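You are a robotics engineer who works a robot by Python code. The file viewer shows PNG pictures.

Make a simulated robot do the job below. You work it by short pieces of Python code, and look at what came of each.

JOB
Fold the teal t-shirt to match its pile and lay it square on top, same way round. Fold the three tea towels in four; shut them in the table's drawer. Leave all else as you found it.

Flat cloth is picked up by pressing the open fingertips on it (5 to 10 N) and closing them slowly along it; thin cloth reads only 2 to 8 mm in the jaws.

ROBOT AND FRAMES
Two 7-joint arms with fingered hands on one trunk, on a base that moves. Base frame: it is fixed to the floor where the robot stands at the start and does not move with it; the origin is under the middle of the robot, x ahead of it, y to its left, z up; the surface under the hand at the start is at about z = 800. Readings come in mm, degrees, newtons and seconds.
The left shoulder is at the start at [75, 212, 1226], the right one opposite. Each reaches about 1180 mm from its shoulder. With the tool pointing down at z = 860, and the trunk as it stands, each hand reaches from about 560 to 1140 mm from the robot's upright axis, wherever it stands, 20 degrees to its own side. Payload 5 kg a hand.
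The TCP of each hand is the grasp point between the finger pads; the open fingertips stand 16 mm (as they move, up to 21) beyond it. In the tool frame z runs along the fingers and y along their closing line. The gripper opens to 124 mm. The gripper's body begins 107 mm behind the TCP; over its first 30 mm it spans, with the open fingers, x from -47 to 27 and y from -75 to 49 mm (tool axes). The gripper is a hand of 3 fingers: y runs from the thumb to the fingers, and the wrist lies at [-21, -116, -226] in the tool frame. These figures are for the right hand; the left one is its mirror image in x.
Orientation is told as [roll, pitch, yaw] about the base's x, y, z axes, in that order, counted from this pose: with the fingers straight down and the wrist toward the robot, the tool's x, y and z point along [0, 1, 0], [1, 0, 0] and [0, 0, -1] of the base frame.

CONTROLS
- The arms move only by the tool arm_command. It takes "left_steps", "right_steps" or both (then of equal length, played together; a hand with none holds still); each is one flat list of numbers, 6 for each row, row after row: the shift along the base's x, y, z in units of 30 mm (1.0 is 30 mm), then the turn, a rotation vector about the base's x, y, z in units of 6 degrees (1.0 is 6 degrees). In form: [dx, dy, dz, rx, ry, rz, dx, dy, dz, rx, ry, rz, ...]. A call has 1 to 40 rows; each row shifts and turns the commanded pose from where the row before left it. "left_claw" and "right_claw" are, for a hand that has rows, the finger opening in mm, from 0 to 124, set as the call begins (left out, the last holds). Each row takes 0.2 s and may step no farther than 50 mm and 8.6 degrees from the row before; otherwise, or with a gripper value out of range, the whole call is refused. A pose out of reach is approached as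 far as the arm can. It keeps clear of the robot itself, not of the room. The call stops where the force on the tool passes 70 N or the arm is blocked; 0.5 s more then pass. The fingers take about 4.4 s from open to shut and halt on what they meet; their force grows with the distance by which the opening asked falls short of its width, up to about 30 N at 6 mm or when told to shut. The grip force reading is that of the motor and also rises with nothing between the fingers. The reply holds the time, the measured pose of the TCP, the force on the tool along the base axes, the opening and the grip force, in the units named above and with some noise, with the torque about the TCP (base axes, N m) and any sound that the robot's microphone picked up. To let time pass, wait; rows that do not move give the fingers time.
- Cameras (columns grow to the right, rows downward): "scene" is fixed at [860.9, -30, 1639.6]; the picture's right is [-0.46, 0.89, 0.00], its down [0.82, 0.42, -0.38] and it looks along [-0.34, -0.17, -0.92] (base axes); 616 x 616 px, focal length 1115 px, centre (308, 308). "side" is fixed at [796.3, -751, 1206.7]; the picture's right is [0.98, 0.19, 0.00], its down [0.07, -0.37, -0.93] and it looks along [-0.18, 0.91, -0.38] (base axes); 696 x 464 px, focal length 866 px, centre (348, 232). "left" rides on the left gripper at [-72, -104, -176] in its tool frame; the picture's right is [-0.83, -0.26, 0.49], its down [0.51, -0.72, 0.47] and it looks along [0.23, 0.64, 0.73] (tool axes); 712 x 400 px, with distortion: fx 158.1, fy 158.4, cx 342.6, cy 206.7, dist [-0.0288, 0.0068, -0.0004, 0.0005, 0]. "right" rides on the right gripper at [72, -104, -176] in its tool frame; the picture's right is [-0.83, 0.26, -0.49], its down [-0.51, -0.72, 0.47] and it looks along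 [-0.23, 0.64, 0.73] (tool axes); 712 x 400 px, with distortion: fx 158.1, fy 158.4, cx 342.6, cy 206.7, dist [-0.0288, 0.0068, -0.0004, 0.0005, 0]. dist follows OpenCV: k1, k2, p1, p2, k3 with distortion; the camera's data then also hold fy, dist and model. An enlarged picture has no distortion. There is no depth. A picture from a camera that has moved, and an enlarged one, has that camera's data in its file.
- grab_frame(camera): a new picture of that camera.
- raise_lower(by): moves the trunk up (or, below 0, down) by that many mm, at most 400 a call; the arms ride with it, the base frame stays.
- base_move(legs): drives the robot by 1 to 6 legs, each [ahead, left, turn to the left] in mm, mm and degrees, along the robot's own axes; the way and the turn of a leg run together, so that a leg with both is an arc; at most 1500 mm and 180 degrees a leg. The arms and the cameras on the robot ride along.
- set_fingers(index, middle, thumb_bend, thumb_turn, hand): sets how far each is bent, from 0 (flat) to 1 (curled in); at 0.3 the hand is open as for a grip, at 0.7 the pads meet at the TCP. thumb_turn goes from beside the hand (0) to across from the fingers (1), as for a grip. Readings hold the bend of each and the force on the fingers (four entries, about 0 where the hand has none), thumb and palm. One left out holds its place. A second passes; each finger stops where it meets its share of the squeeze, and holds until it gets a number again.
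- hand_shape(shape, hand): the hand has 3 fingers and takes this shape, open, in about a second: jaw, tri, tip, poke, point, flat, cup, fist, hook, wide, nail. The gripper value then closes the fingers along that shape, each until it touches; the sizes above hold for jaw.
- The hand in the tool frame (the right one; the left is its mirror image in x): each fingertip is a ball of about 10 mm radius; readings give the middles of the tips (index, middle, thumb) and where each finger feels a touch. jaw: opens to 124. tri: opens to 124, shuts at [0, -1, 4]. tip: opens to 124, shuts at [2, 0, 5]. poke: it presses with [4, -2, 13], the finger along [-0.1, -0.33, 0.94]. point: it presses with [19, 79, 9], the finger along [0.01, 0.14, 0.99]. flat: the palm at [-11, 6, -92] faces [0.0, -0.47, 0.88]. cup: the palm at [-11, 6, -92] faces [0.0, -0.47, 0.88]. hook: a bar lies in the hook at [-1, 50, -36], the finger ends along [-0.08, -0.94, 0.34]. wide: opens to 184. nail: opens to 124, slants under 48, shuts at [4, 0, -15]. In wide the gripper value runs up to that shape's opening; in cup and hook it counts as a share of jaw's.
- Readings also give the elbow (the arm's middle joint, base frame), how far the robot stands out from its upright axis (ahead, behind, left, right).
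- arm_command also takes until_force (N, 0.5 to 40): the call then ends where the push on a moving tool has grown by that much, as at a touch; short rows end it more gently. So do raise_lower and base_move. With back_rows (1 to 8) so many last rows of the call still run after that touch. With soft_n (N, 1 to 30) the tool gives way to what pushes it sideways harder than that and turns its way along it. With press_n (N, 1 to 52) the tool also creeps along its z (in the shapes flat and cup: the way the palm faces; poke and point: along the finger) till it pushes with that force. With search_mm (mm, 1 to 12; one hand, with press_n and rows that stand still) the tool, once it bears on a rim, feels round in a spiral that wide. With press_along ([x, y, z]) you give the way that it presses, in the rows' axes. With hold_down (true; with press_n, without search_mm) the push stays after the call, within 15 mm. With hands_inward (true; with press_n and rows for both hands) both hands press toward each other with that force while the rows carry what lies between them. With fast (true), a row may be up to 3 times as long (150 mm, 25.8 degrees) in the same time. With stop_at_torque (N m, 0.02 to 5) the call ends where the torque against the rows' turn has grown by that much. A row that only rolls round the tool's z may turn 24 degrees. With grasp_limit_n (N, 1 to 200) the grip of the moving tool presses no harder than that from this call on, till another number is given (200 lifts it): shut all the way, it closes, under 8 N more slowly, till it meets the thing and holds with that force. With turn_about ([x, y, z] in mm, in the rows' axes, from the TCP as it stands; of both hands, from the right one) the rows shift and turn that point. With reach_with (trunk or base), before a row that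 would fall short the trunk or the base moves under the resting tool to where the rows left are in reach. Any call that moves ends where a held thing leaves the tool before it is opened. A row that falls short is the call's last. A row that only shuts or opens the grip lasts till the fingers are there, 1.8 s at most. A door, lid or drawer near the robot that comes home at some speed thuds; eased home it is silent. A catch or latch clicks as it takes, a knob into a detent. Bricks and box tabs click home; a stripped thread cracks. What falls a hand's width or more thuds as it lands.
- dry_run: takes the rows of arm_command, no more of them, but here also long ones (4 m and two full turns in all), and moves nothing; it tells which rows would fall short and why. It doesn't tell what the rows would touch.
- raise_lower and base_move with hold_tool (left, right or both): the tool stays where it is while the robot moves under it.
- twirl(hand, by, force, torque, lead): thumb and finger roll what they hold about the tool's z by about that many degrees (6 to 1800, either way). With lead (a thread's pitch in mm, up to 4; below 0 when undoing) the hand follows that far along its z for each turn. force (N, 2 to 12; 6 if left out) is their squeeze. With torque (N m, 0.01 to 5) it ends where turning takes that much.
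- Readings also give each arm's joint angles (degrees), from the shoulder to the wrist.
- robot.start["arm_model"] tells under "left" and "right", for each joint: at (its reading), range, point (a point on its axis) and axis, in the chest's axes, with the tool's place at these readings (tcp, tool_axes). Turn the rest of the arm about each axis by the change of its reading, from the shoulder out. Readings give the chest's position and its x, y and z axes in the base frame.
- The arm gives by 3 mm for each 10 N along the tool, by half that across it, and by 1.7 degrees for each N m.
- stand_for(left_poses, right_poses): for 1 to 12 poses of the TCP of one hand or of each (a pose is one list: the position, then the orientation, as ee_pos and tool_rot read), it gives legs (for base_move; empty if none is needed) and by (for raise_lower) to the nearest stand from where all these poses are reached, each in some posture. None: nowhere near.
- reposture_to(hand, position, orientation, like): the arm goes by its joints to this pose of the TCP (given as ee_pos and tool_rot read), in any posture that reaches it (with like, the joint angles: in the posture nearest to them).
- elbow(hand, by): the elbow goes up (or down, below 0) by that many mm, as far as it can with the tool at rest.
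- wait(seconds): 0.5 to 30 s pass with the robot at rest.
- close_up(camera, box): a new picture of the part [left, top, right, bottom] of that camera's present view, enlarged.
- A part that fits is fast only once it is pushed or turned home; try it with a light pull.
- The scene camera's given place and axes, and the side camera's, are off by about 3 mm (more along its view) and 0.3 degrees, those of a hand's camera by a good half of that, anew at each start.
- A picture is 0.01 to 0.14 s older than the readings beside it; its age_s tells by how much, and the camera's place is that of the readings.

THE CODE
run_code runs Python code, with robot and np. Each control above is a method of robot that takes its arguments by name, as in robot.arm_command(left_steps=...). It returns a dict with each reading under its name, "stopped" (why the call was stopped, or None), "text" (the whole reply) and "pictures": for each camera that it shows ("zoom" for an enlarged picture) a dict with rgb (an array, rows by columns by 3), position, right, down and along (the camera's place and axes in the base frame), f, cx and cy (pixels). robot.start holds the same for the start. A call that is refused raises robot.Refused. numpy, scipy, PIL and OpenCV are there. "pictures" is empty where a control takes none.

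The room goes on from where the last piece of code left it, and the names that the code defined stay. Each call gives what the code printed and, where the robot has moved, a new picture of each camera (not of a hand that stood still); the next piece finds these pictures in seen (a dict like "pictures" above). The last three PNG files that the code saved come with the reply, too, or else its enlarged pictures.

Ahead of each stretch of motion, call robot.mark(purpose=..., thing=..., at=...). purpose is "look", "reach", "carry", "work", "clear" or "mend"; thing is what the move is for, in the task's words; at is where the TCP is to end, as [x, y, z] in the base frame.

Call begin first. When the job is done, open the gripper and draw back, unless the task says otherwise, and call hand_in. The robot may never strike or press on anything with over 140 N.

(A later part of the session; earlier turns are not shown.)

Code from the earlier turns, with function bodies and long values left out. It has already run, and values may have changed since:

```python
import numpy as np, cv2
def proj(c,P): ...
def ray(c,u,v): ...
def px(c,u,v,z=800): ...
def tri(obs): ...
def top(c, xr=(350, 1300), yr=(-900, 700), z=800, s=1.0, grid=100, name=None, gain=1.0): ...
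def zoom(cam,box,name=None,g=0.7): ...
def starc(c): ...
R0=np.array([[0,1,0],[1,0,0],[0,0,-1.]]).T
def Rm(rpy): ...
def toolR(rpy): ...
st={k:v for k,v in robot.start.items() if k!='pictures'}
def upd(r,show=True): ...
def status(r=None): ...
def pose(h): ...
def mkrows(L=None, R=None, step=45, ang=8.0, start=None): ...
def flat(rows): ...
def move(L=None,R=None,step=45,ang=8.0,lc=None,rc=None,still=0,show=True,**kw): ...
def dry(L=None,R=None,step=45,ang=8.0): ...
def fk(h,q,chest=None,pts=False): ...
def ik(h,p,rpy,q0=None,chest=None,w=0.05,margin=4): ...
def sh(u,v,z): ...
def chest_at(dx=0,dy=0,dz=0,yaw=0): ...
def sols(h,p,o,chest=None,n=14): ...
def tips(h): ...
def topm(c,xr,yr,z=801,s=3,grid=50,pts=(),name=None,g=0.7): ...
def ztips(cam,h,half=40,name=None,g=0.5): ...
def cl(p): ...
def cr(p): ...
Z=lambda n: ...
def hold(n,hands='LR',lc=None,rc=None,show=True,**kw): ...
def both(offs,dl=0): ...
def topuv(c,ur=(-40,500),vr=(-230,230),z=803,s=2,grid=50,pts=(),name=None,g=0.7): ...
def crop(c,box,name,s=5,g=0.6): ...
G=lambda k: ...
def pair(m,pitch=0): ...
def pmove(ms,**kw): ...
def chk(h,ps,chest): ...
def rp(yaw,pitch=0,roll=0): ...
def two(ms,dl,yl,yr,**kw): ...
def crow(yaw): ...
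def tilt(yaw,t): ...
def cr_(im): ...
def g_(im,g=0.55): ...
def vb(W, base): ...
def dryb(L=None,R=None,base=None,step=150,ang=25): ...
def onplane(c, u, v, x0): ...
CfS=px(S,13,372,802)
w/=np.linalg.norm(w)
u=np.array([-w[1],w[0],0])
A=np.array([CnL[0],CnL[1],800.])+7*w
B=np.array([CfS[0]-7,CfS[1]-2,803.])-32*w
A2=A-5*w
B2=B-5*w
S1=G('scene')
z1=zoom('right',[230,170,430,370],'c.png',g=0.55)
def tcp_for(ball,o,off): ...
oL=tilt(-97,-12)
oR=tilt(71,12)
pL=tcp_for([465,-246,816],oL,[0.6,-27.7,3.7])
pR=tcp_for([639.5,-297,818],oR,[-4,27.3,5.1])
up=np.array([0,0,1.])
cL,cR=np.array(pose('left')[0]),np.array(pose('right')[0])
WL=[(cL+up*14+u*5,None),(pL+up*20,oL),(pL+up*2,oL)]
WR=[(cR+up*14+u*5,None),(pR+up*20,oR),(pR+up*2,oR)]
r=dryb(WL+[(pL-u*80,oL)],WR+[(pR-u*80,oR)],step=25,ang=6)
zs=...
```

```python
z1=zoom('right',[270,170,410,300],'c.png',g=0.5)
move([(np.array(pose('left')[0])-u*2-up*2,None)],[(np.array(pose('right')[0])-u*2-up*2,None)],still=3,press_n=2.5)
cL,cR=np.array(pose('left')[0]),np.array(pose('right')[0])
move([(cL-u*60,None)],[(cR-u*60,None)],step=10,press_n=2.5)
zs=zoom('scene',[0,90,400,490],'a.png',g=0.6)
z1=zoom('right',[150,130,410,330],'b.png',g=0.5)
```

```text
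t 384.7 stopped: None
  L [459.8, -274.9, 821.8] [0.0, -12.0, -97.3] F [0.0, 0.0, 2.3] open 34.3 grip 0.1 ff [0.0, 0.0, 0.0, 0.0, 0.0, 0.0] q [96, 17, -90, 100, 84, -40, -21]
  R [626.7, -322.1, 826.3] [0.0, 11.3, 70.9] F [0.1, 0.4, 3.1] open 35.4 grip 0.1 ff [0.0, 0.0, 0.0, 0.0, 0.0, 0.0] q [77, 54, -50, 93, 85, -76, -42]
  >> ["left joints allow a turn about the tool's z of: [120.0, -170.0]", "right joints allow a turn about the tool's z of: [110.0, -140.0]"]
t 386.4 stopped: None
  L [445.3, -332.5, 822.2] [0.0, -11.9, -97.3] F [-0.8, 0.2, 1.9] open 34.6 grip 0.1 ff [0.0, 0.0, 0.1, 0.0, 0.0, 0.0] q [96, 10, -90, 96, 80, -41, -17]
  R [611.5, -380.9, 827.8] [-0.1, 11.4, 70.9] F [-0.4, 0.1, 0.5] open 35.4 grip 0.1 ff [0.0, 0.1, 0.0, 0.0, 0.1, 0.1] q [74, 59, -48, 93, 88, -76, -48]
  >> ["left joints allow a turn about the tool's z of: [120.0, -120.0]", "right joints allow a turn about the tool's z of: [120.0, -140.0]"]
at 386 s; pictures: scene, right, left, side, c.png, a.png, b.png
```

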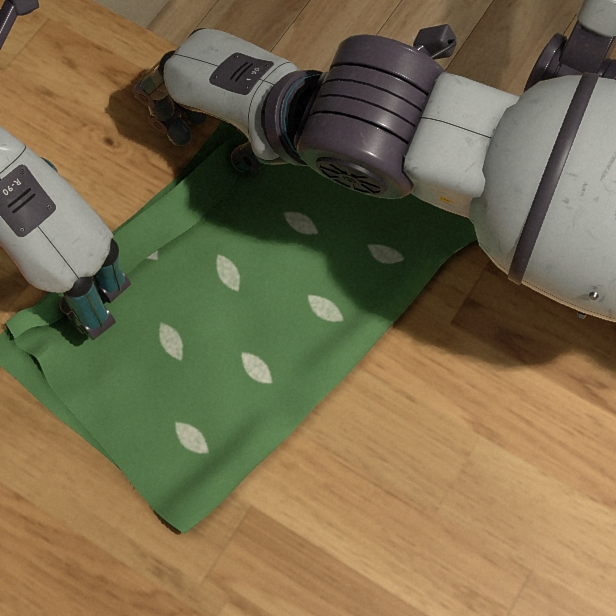

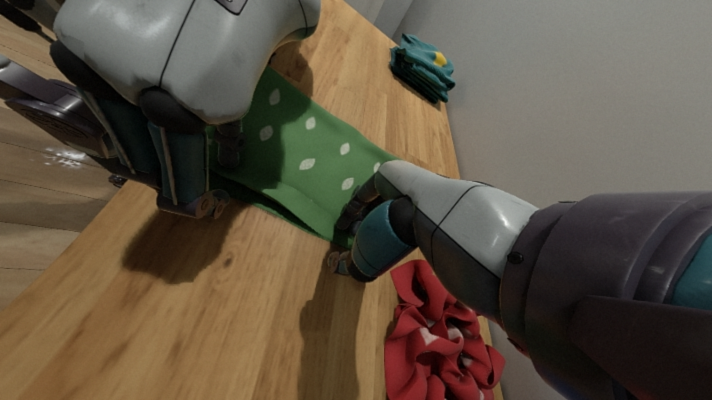

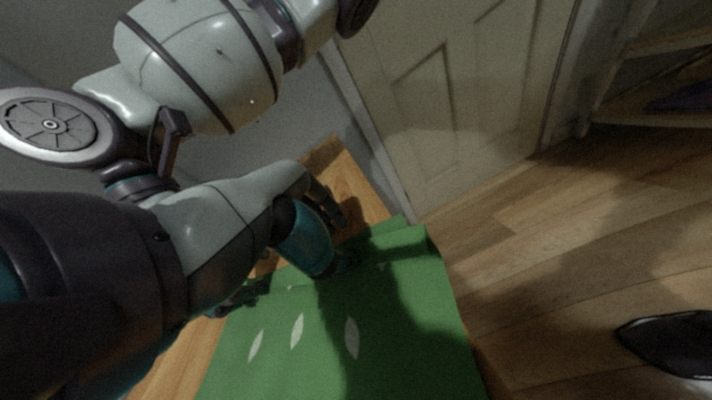

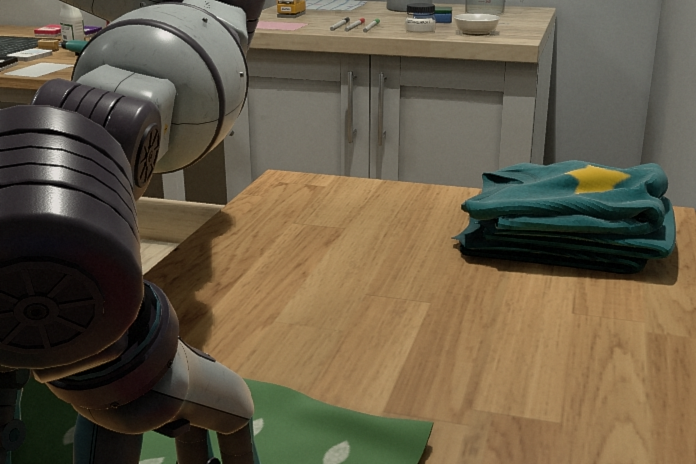

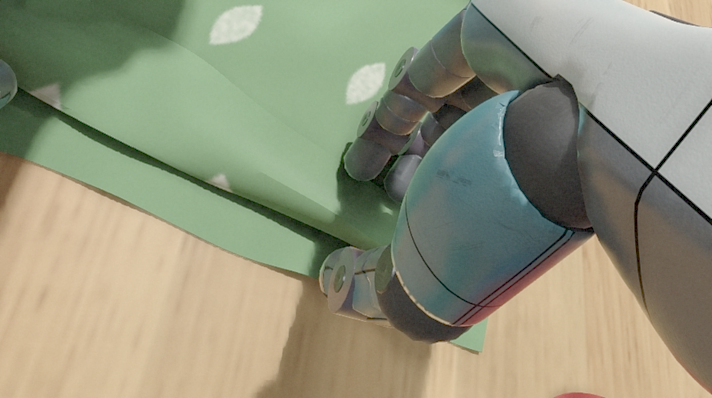

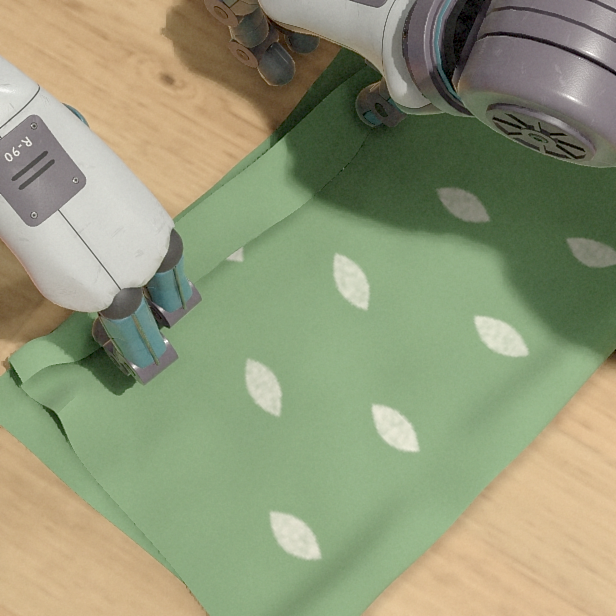

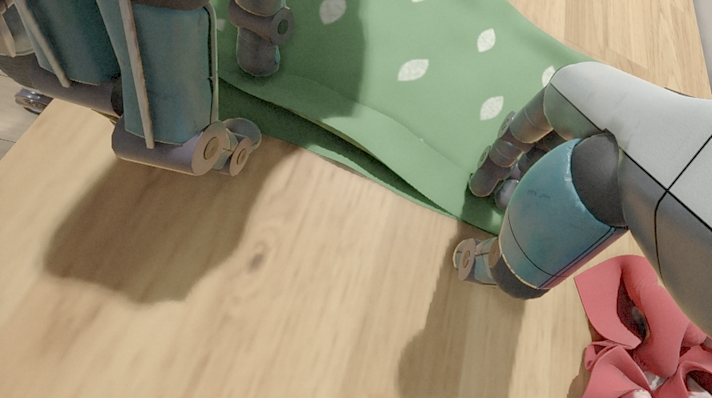

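```python
cL,cR=np.array(pose('left')[0]),np.array(pose('right')[0])
move([(cL-u*14+up*3,None),(cL-u*32+up*12,None),(cL-u*40+up*60,None)],[(cR-u*14+up*2,None),(cR-u*32+up*11,None),(cR-u*40+up*60,None)],step=[8,10,25])
zs=zoom('scene',[0,60,440,500],'a.png',g=0.6)
z1=zoom('right',[130,100,410,330],'b.png',g=0.5)
z3=zoom('left',[230,170,470,380],'c.png',g=0.5)
```

```text
t 388.9 stopped: None
  L [435.0, -371.6, 882.0] [0.0, -12.1, -97.2] F [-0.5, -0.7, 0.4] open 34.3 grip 0.1 ff [0.0, 0.0, 0.1, 0.1, 0.1, 0.0] q [99, 6, -88, 96, 80, -44, -11]
  R [600.8, -418.8, 887.6] [0.0, 11.8, 70.9] F [-0.2, -0.2, 0.4] open 35.4 grip 0.1 ff [0.0, 0.1, 0.1, 0.0, 0.0, 0.0] q [76, 63, -45, 94, 92, -80, -49]
  >> ["left joints allow a turn about the tool's z of: [120.0, -140.0]", "right joints allow a turn about the tool's z of: [110.0, -140.0]"]
at 389 s; pictures: scene, right, left, side, a.png, b.png, c.png
```

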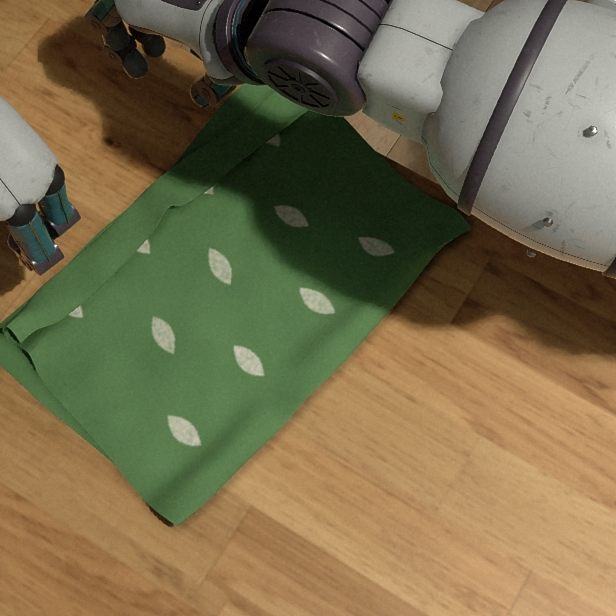

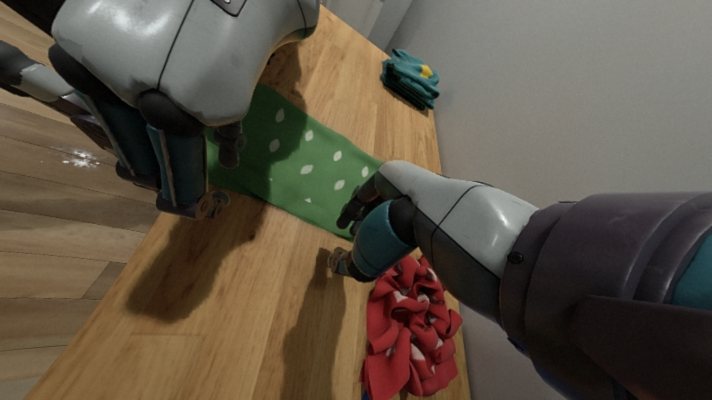

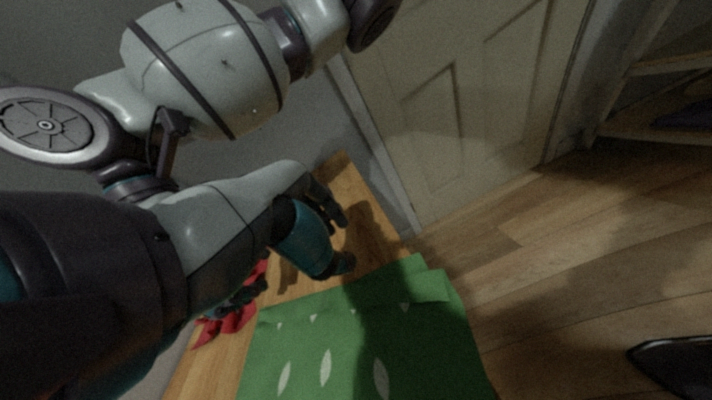

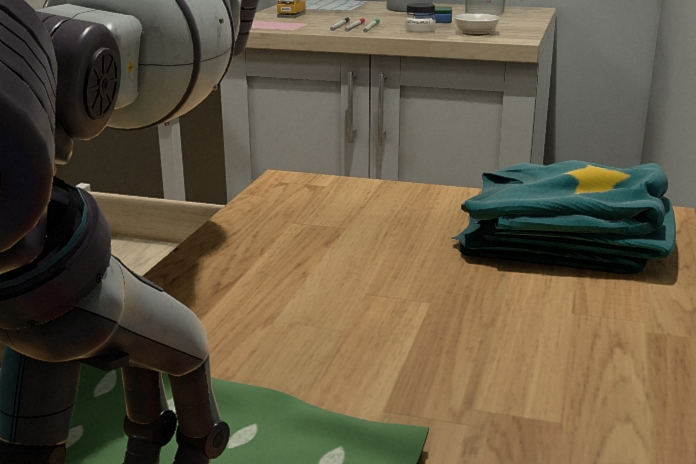

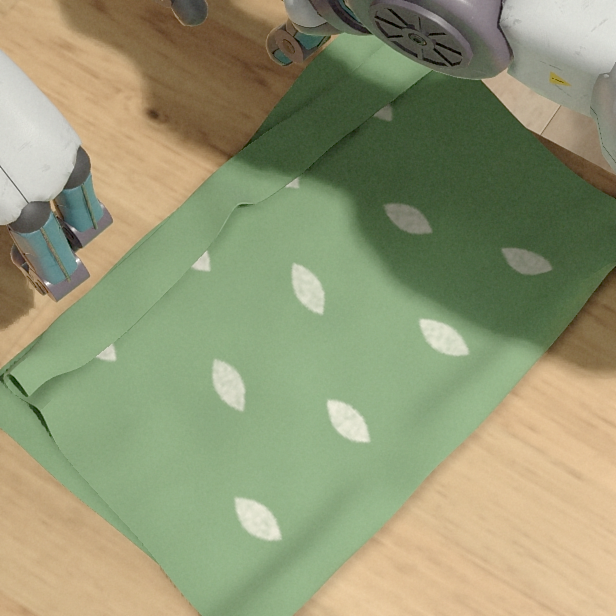

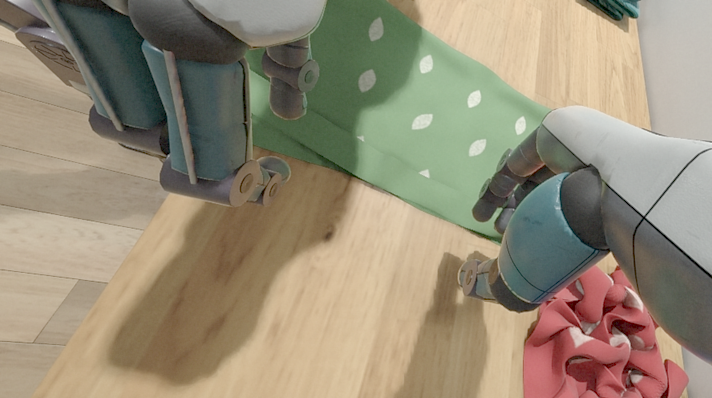

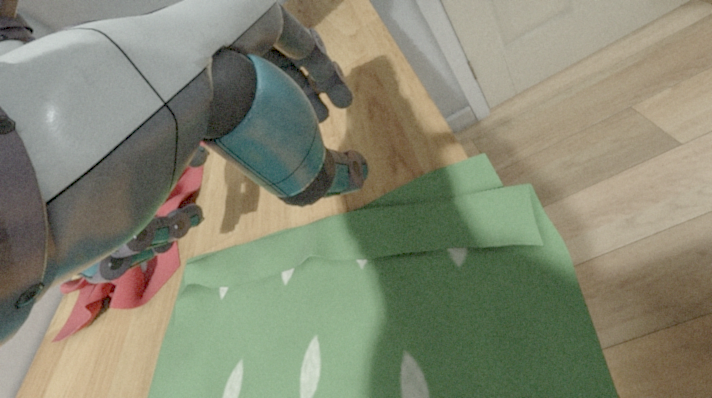

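```python
S=G('scene')
print([px(S,*uv,803).tolist() for uv in [(174,526),(0,365),(100,452),(470,228),(2,330)]])
WL=[([560,-270,915],[0,0,-62]),([700,-200,895],[0,0,-30])]; WR=[([640,-410,915],[0,0,35]),([668,-362,895],[0,0,-9])]
r=dryb(WL,WR,step=40,ang=8)
if 'every row' in r['text']:
    robot.mark(purpose="reach",thing="green tea towel's far corners",at=[668,-362,822])
    move(WL,WR,lc=38,rc=38)
    S=G('scene'); topm(S,(330,800),(-460,-40),z=803,s=2,name='a.png');
    z1=zoom('right',[220,200,420,380],'b.png',g=0.5)
    z3=zoom('left',[290,200,490,380],'c.png',g=0.5)
```

```text
[[758.0, -195.8, 803.0], [709.9, -382.4, 803.0], [734.5, -274.8, 803.0], [428.6, -99.6, 803.0], [684.1, -397.4, 803.0]]
11 ['every row is in reach']
t 391.9 stopped: None
  L [699.9, -200.0, 895.0] [0.1, 0.3, -30.1] F [-0.2, 0.0, 0.5] open 37.5 grip 0.2 ff [0.0, 0.1, 0.0, 0.1, 0.1, 0.0] q [106, 13, -86, 87, 51, -64, 49]
  R [668.2, -362.1, 895.7] [-0.3, -0.2, -8.8] F [-0.2, -0.1, 0.3] open 38.6 grip 0.0 ff [0.1, 0.1, 0.0, 0.1, 0.0, 0.0] q [72, 59, -44, 109, 43, -75, 48]
  >> ["left joints allow a turn about the tool's z of: [120.0, -60.0]", "right joints allow a turn about the tool's z of: [120.0, -210.0]"]
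at 392 s; pictures: scene, right, left, side, a.png, b.png, c.png
```

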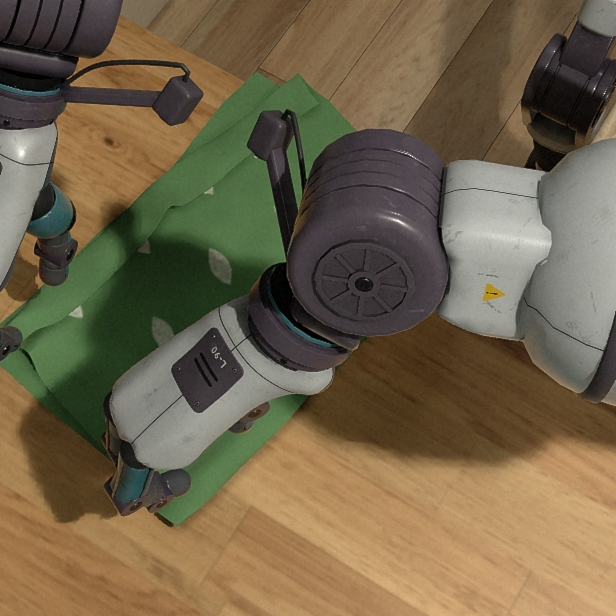

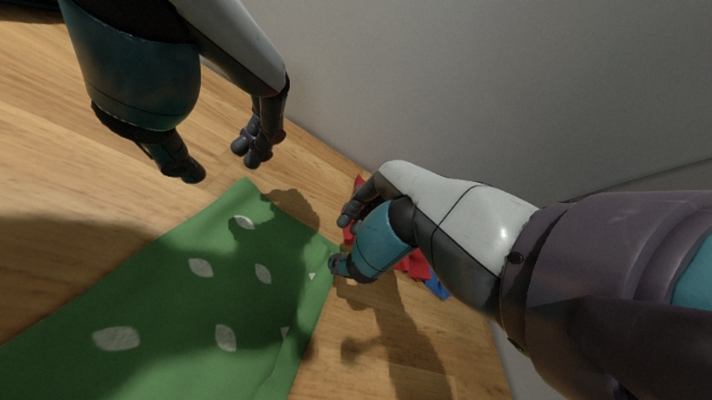

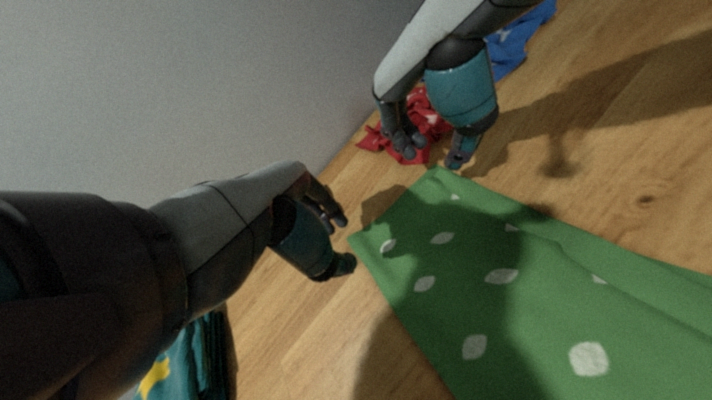

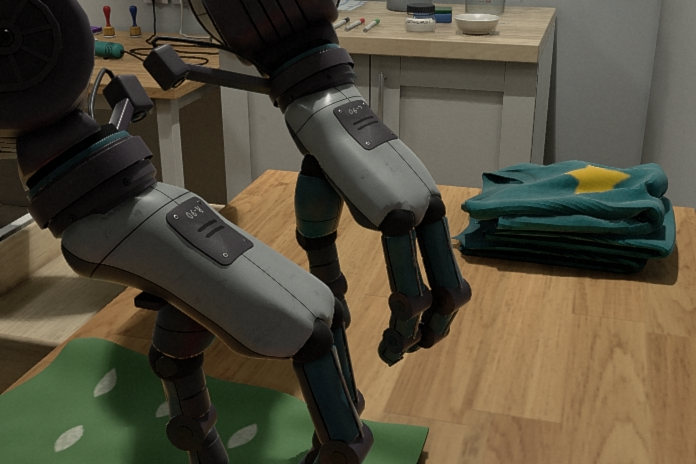

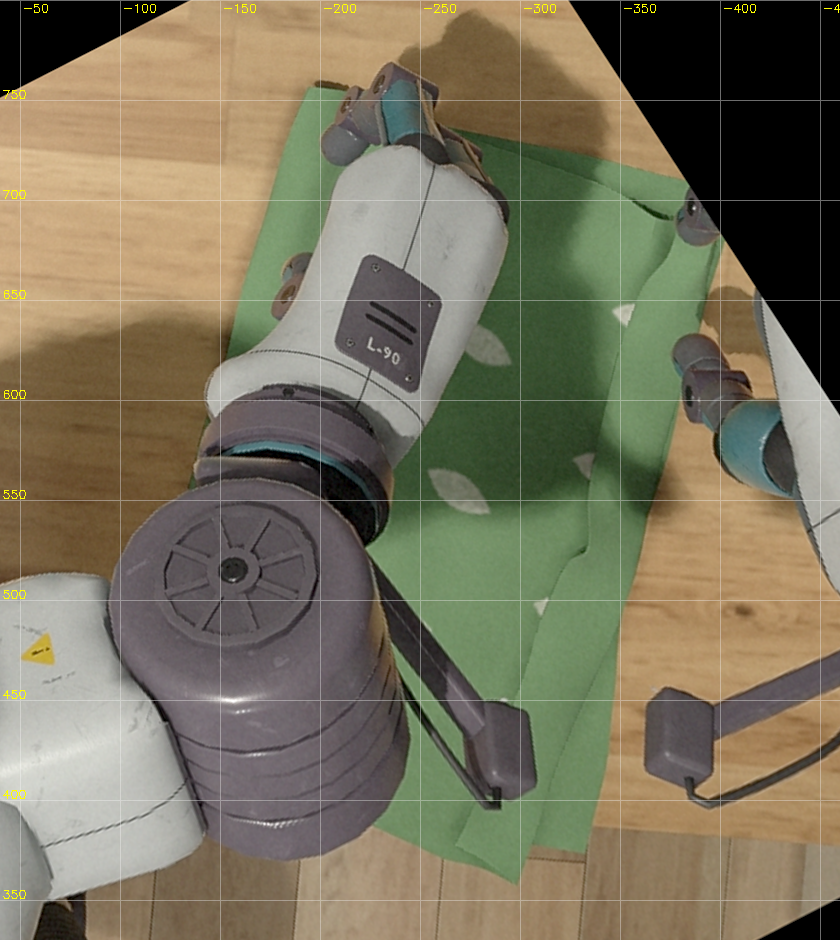

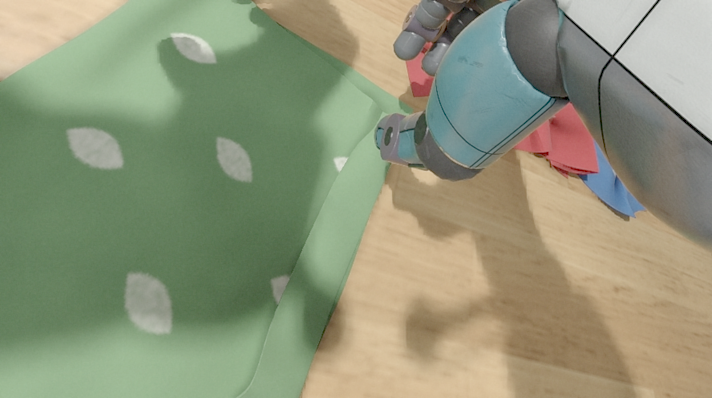

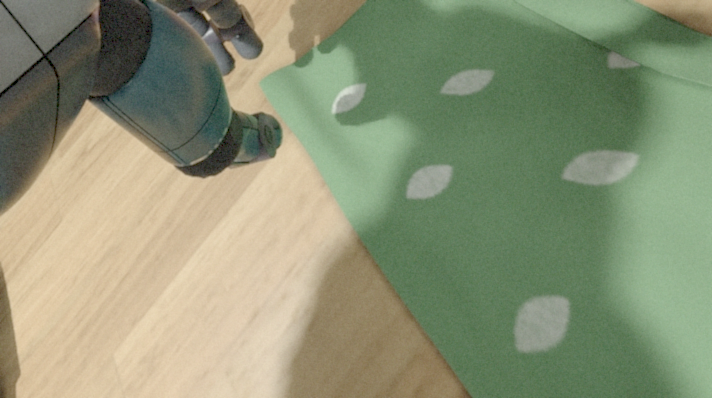

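```python
z2=zoom('right',[290,215,360,285],'a.png',g=0.5)
z4=zoom('left',[390,145,470,205],'b.png',g=0.5)
topm(z2,(630,760),(-420,-280),z=802,s=6,grid=10,name='c.png',g=0.5);
print('fold corner',px(z3,262,80,808),'far edge',px(z3,320,47,805),px(z3,365,3,804),'fold edge',px(z3,310,160,808),px(z3,380,275,808))
```

```text
fold corner [ 755.4 -204.1  808. ] far edge [ 726.9 -258.4  805. ] [ 715.4 -313.4  804. ] fold edge [ 677.2 -177.7  808. ] [ 603.  -153.1  808. ]
at 392 s; pictures: a.png, b.png, c.png
```

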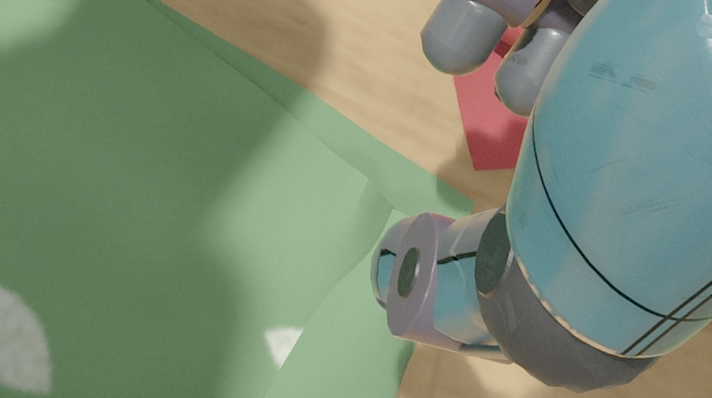

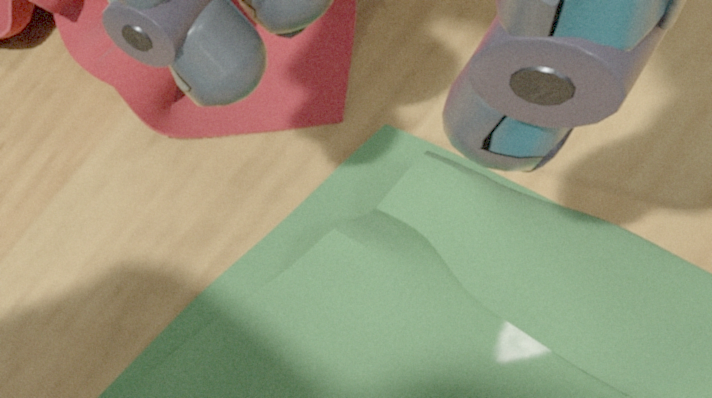

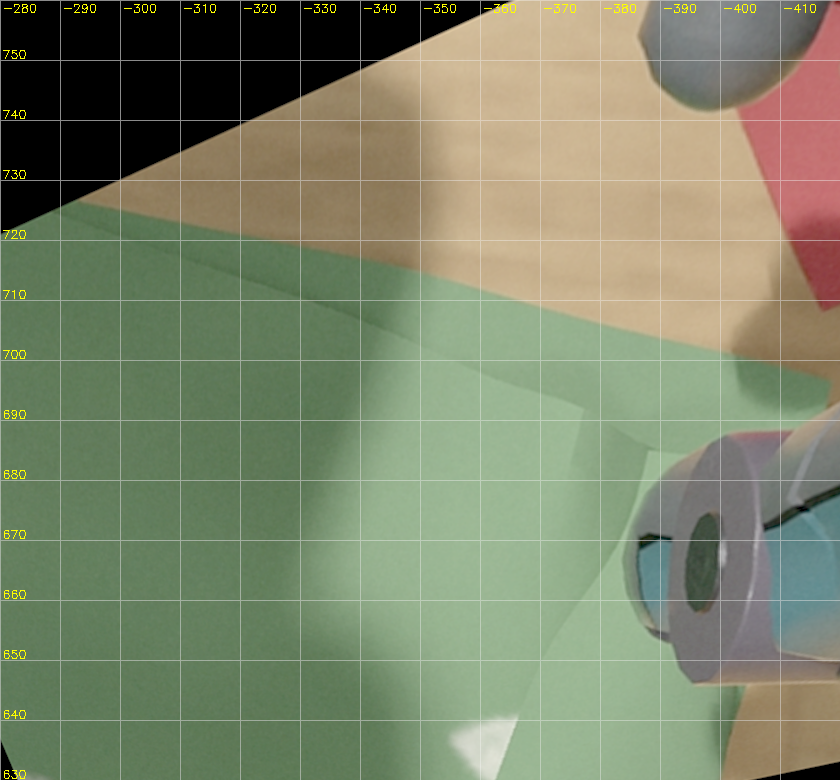

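```python
WL=[([712,-213,850],[0,0,-28]),([712,-213,822],[0,0,-28])]; WR=[([668.3,-383.3,852],[0,0,-12]),([668.3,-383.3,825],[0,0,-12])]
r=dryb(WL,WR,step=30,ang=8)
if 'every row' in r['text']:
    move(WL,WR,step=[25,14],show=False)
    hold(4,press_n=7)
    z2=zoom('right',[290,190,390,290],'a.png',g=0.5)
    z4=zoom('left',[300,190,400,290],'b.png',g=0.5)
    z5=zoom('left',[370,120,480,210],'c.png',g=0.5)
```

```text
3 ['every row is in reach']
  >> ["left joints allow a turn about the tool's z of: [110.0, -120.0]", "right joints allow a turn about the tool's z of: [120.0, -210.0]"]
t 394.7 stopped: None
  L [711.8, -212.8, 815.1] [-0.4, -0.3, -27.9] F [0.4, -0.1, 6.6] open 37.8 grip 0.0 ff [0.1, 0.0, 0.1, 0.1, 0.0, 0.1] q [101, 10, -89, 80, 46, -59, 52]
  R [667.9, -382.5, 820.8] [0.1, 0.3, -11.9] F [-0.4, -0.2, 7.2] open 38.6 grip 0.1 ff [0.0, 0.0, 0.0, 0.1, 0.0, 0.0] q [67, 59, -46, 105, 39, -69, 52]
at 395 s; pictures: scene, right, left, side, a.png, b.png, c.png
```

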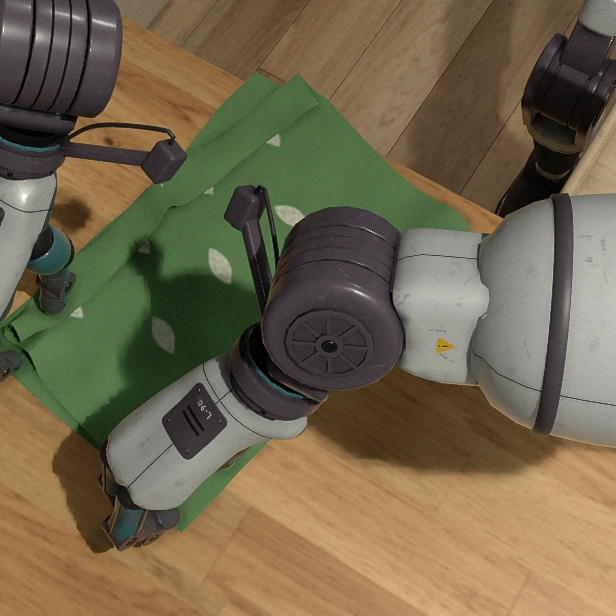

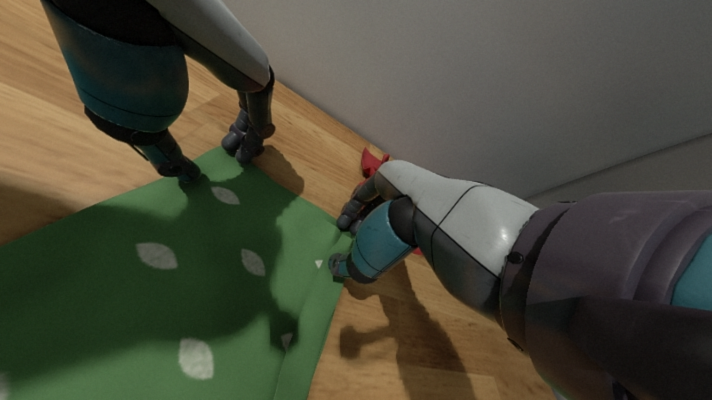

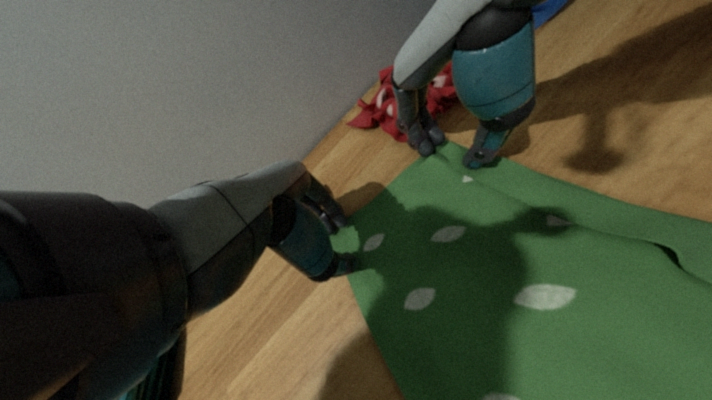

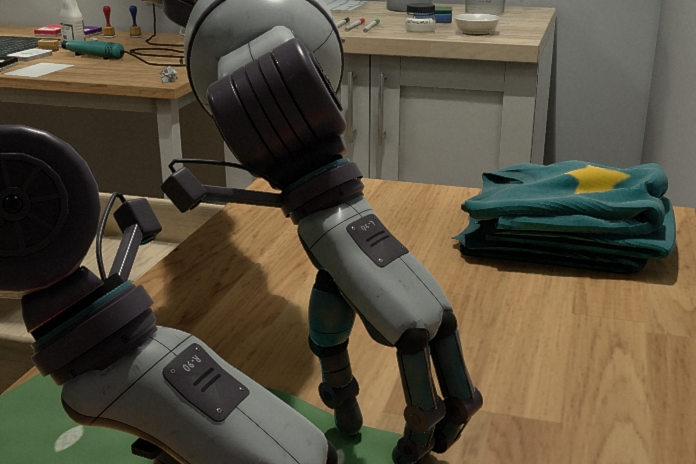

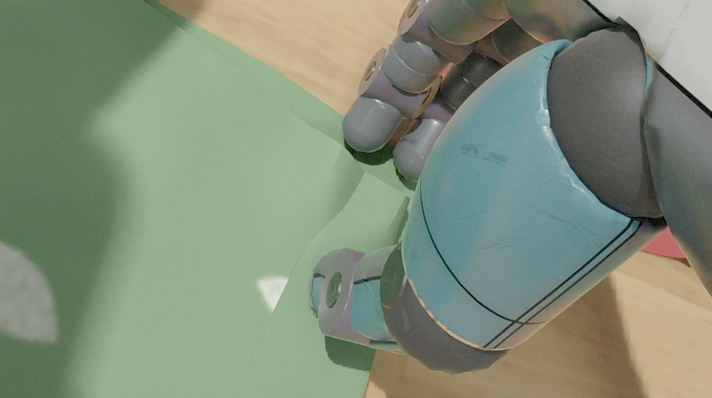

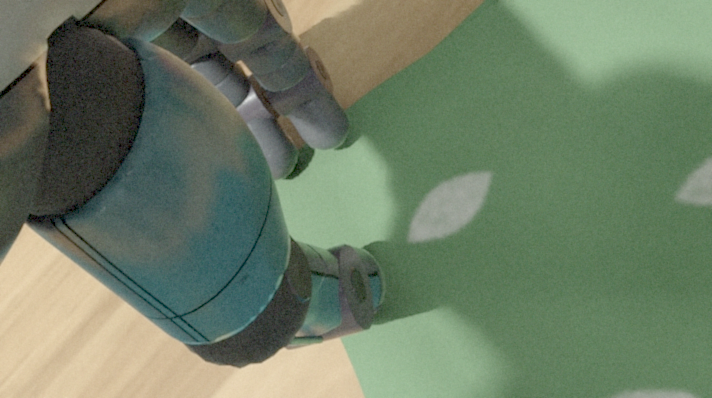

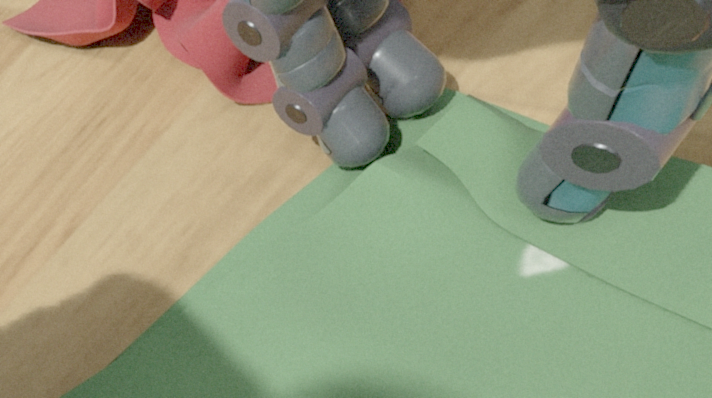

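```python
print(st['left_torque'],st['right_torque'])
tq=np.array(st['right_torque']); Fz=st['right_contact_force'][2]
print('centre of pressure along x',-tq[1]/Fz*1000)
move([(None,None)],[(None,tilt(-12,2))],still=1,press_n=8,show=False)
print(st['right_torque'],st['right_contact_force'])
hold(9,lc=0,rc=0,press_n=8)
robot.mark(purpose="work",thing="green tea towel, second fold",at=[700,-210,1150])
cL,cR=np.array(pose('left')[0]),np.array(pose('right')[0])
move([(cL+up*70-w*10,None)],[(cR+up*66-w*10,[0,0,-12])],step=20)
z5=zoom('left',[330,110,530,290],'c.png',g=0.5)
z2=zoom('right',[180,120,400,320],'a.png',g=0.5)
```

```text
[0.13, 0.04, 0.04] [0.08, 0.22, 0.03]
centre of pressure along x -30.555555555555554
  >> ["left joints allow a turn about the tool's z of: [100.0, -60.0]", "right joints allow a turn about the tool's z of: [130.0, -210.0]"]
[0.02, 0.03, 0.01] [0.2, -1.0, 6.9]
t 400.1 stopped: None
  L [711.5, -214.3, 815.9] [-0.3, -0.3, -28.0] F [-0.7, -1.3, 7.4] open 0.0 grip 30.1 ff [0.1, 0.0, 0.0, 0.0, 0.1, 0.1] q [101, 10, -89, 80, 46, -59, 52]
  R [667.0, -381.3, 820.7] [0.2, 1.9, -11.9] F [-1.3, 1.5, 8.5] open 0.0 grip 30.2 ff [0.1, 0.1, 0.1, 0.0, 0.0, 0.0] q [68, 59, -46, 104, 40, -70, 51]
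t 401.5 stopped: None
  L [702.9, -211.0, 880.7] [-0.2, -0.1, -27.9] F [-0.5, -1.4, 0.3] open 0.0 grip 29.8 ff [0.0, 0.0, 0.0, 0.0, 0.1, 0.1] q [105, 12, -87, 85, 49, -64, 52]
  R [658.6, -380.3, 882.5] [-0.2, 0.1, -12.0] F [0.0, 0.6, 0.6] open 0.0 grip 30.3 ff [0.0, 0.1, 0.0, 0.0, 0.1, 0.0] q [70, 61, -44, 109, 42, -75, 51]
  >> ["left joints allow a turn about the tool's z of: [120.0, -130.0]", "right joints allow a turn about the tool's z of: [120.0, -210.0]"]
at 402 s; pictures: scene, right, left, side, c.png, a.png
```

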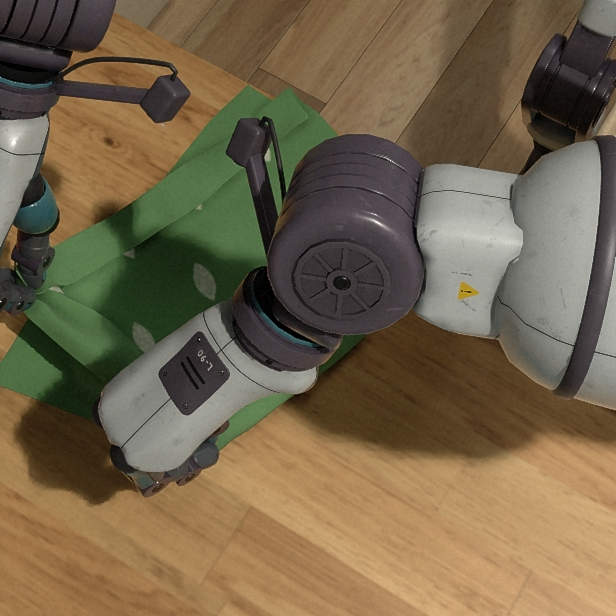

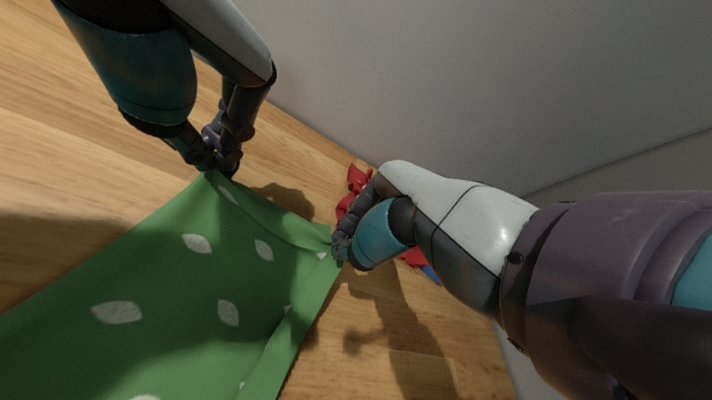

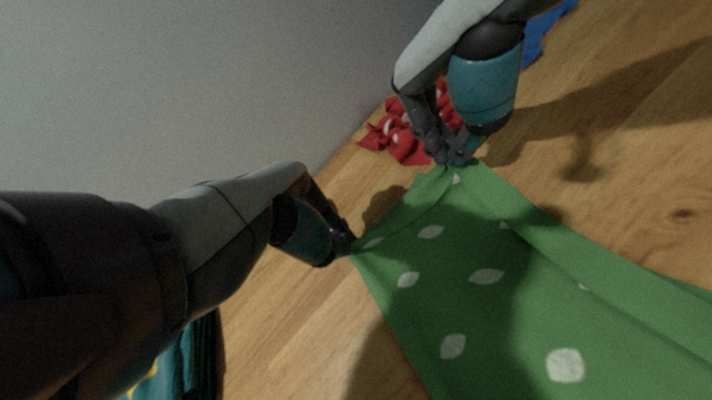

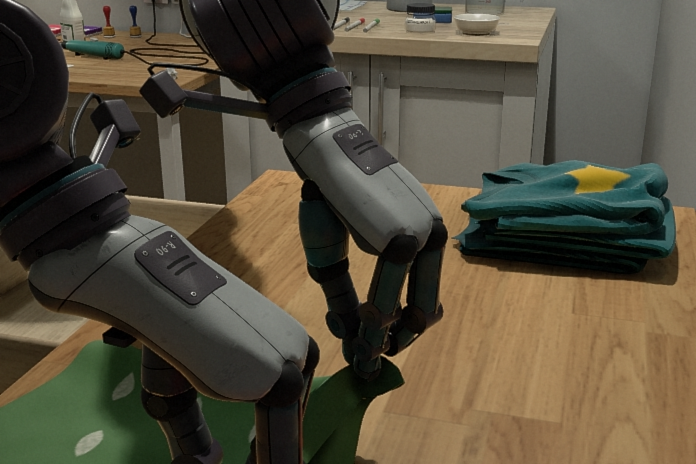

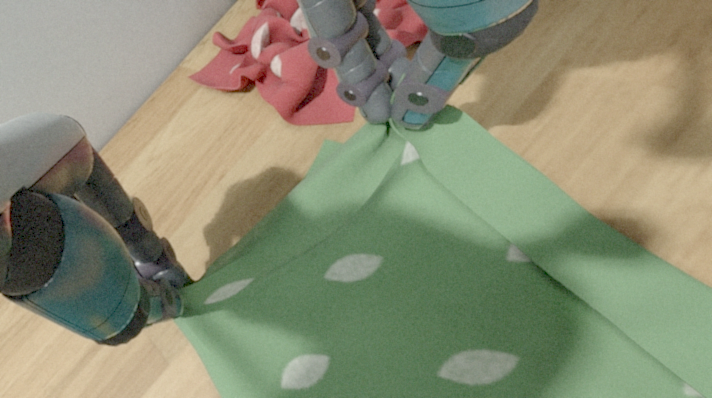

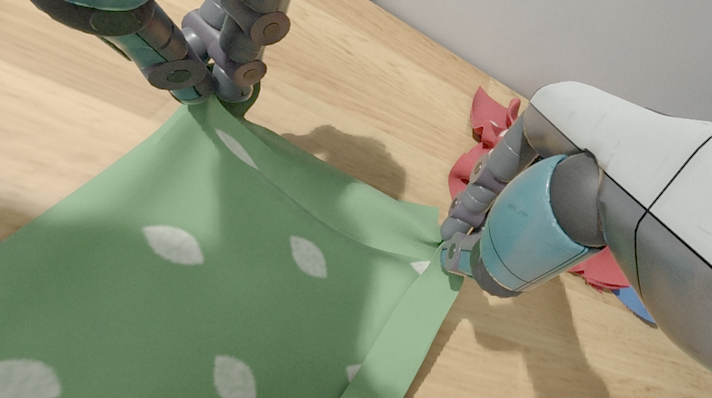

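```python
print(tri([(z5,327,141),(z2,438,207)]))
zs=zoom('scene',[0,230,200,430],'a.png',g=0.6)
z6=zoom('left',[390,145,480,225],'b.png',g=0.5)
z7=zoom('right',[270,195,360,285],'c.png',g=0.5)
```

```text
(array([ 714.4, -388.9,  805.8]), [3.3, 3.3])
at 402 s; pictures: a.png, b.png, c.png
```

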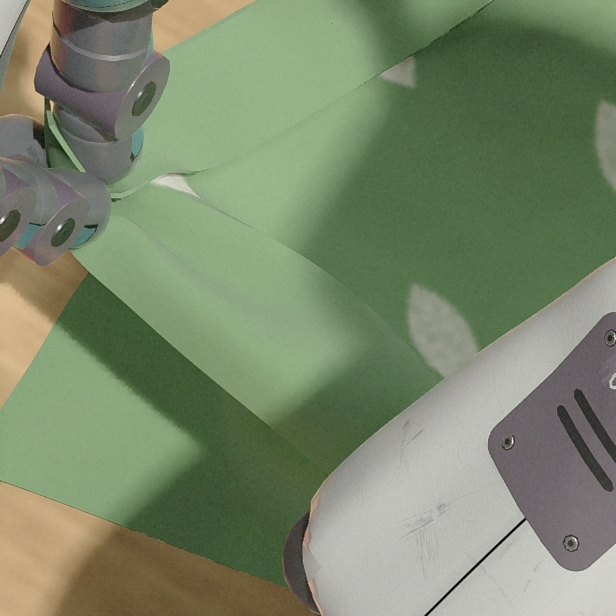

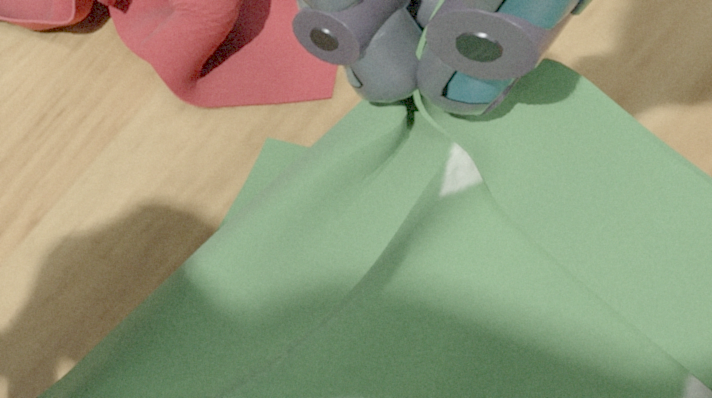

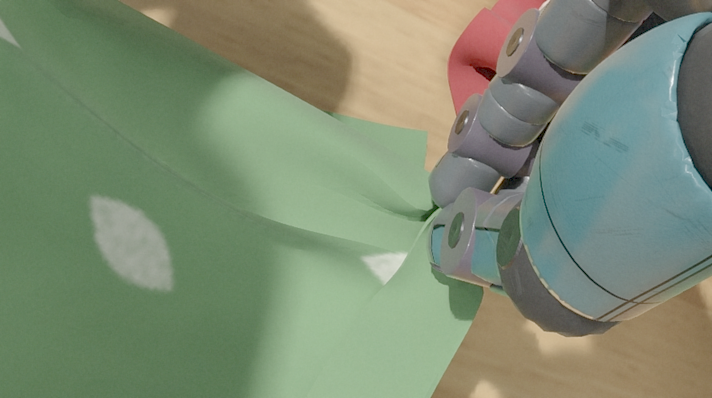

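```python
print('right',[px(z7,*uv,802).tolist() for uv in [(427,131),(333,114),(425,170)]])
print('scene',[px(zs,*uv,802).tolist() for uv in [(0,408),(88,272),(0,481),(130,528),(280,582)]])
print('left',[px(z6,*uv,802).tolist() for uv in [(267,139),(310,148),(222,228)]])
S=G('scene'); topm(S,(330,800),(-460,-40),z=803,s=2,name='a.png');
```

```text
right [[720.6, -392.7, 802.0], [713.7, -349.2, 802.0], [701.9, -394.3, 802.0]]
scene [[707.9, -384.0, 802.0], [665.5, -384.2, 802.0], [724.6, -373.1, 802.0], [720.1, -336.7, 802.0], [714.9, -295.2, 802.0]]
left [[715.3, -390.5, 802.0], [699.0, -391.5, 802.0], [708.3, -349.4, 802.0]]
at 402 s; pictures: a.png
```

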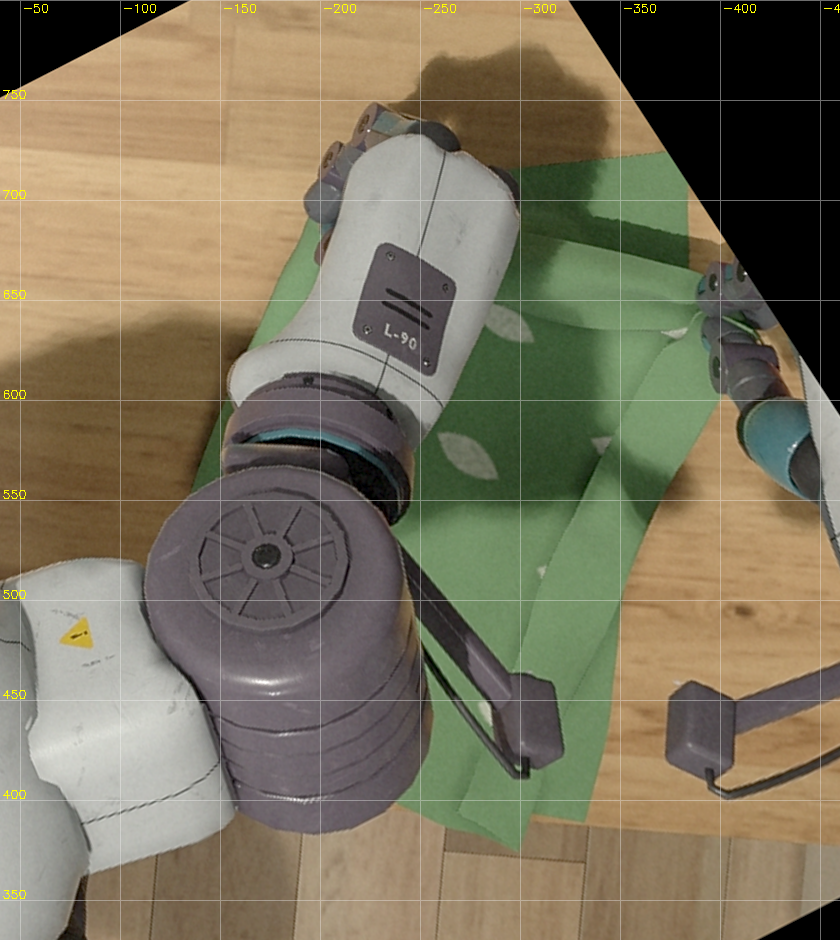

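```python
robot.mark(purpose="mend",thing="green tea towel's lower far corner",at=[671,-368,822])
move(R=[([662,-367,850],tilt(2,1)),([662,-367,831],tilt(5,2.5))],step=18,ang=8,show=False)
move(R=[([664,-367,832],None),([667,-368,831],None),([671,-368.4,829],None)],rc=56,step=1.2,show=False)
hold(3,'R',show=False); T0=np.array(st['right_torque']); F0=np.array(st['right_contact_force']); print('free',T0,F0,st['right_opening'])
hold(6,'R',press_n=10)
def cop(h,T0,F0):
    T=np.array(st[h+'_torque'])-T0; F=np.array(st[h+'_contact_force'])-F0; M=toolR(pose(h)[1])
    r=np.array([-T[1],T[0],0])/F[2]*1000; return round(float(r@M[:,1]),1),round(float(r@M[:,0]),1),F.round(1)
print(cop('right',T0,F0), st['right_fingertips'])
z2=zoom('right',[290,190,390,290],'a.png',g=0.5)
z6=zoom('left',[390,145,480,225],'b.png',g=0.5)
zs=zoom('scene',[0,230,200,430],'c.png',g=0.6)
```

```text
>> ["right joints allow a turn about the tool's z of: [140.0, -190.0]"]
  >> ["right joints allow a turn about the tool's z of: [140.0, -190.0]"]
free [ 0.03 -0.03  0.02] [-0.4 -0.2  0.4] 56.2
t 406.9 stopped: None
  L [701.6, -210.3, 880.9] [-0.2, -0.1, -27.9] F [-0.3, -0.4, 0.2] open 0.0 grip 29.7 ff [0.1, 0.1, 0.0, 0.0, 0.0, 0.0] q [105, 12, -87, 85, 49, -64, 52]
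  R [671.0, -368.5, 820.8] [0.0, 1.4, 4.8] F [0.2, -0.8, 10.1] open 56.4 grip 0.1 ff [0.1, 0.1, 0.0, 0.2, 0.0, 0.0] q [69, 60, -47, 102, 50, -62, 32]
(33.3, 2.4, array([ 0.6, -0.6,  9.7])) [[7.6, 36.6, 5.0], [-14.5, 36.6, 3.4], [-0.4, -40.2, 2.9]]
at 407 s; pictures: scene, right, side, a.png, b.png, c.png
```

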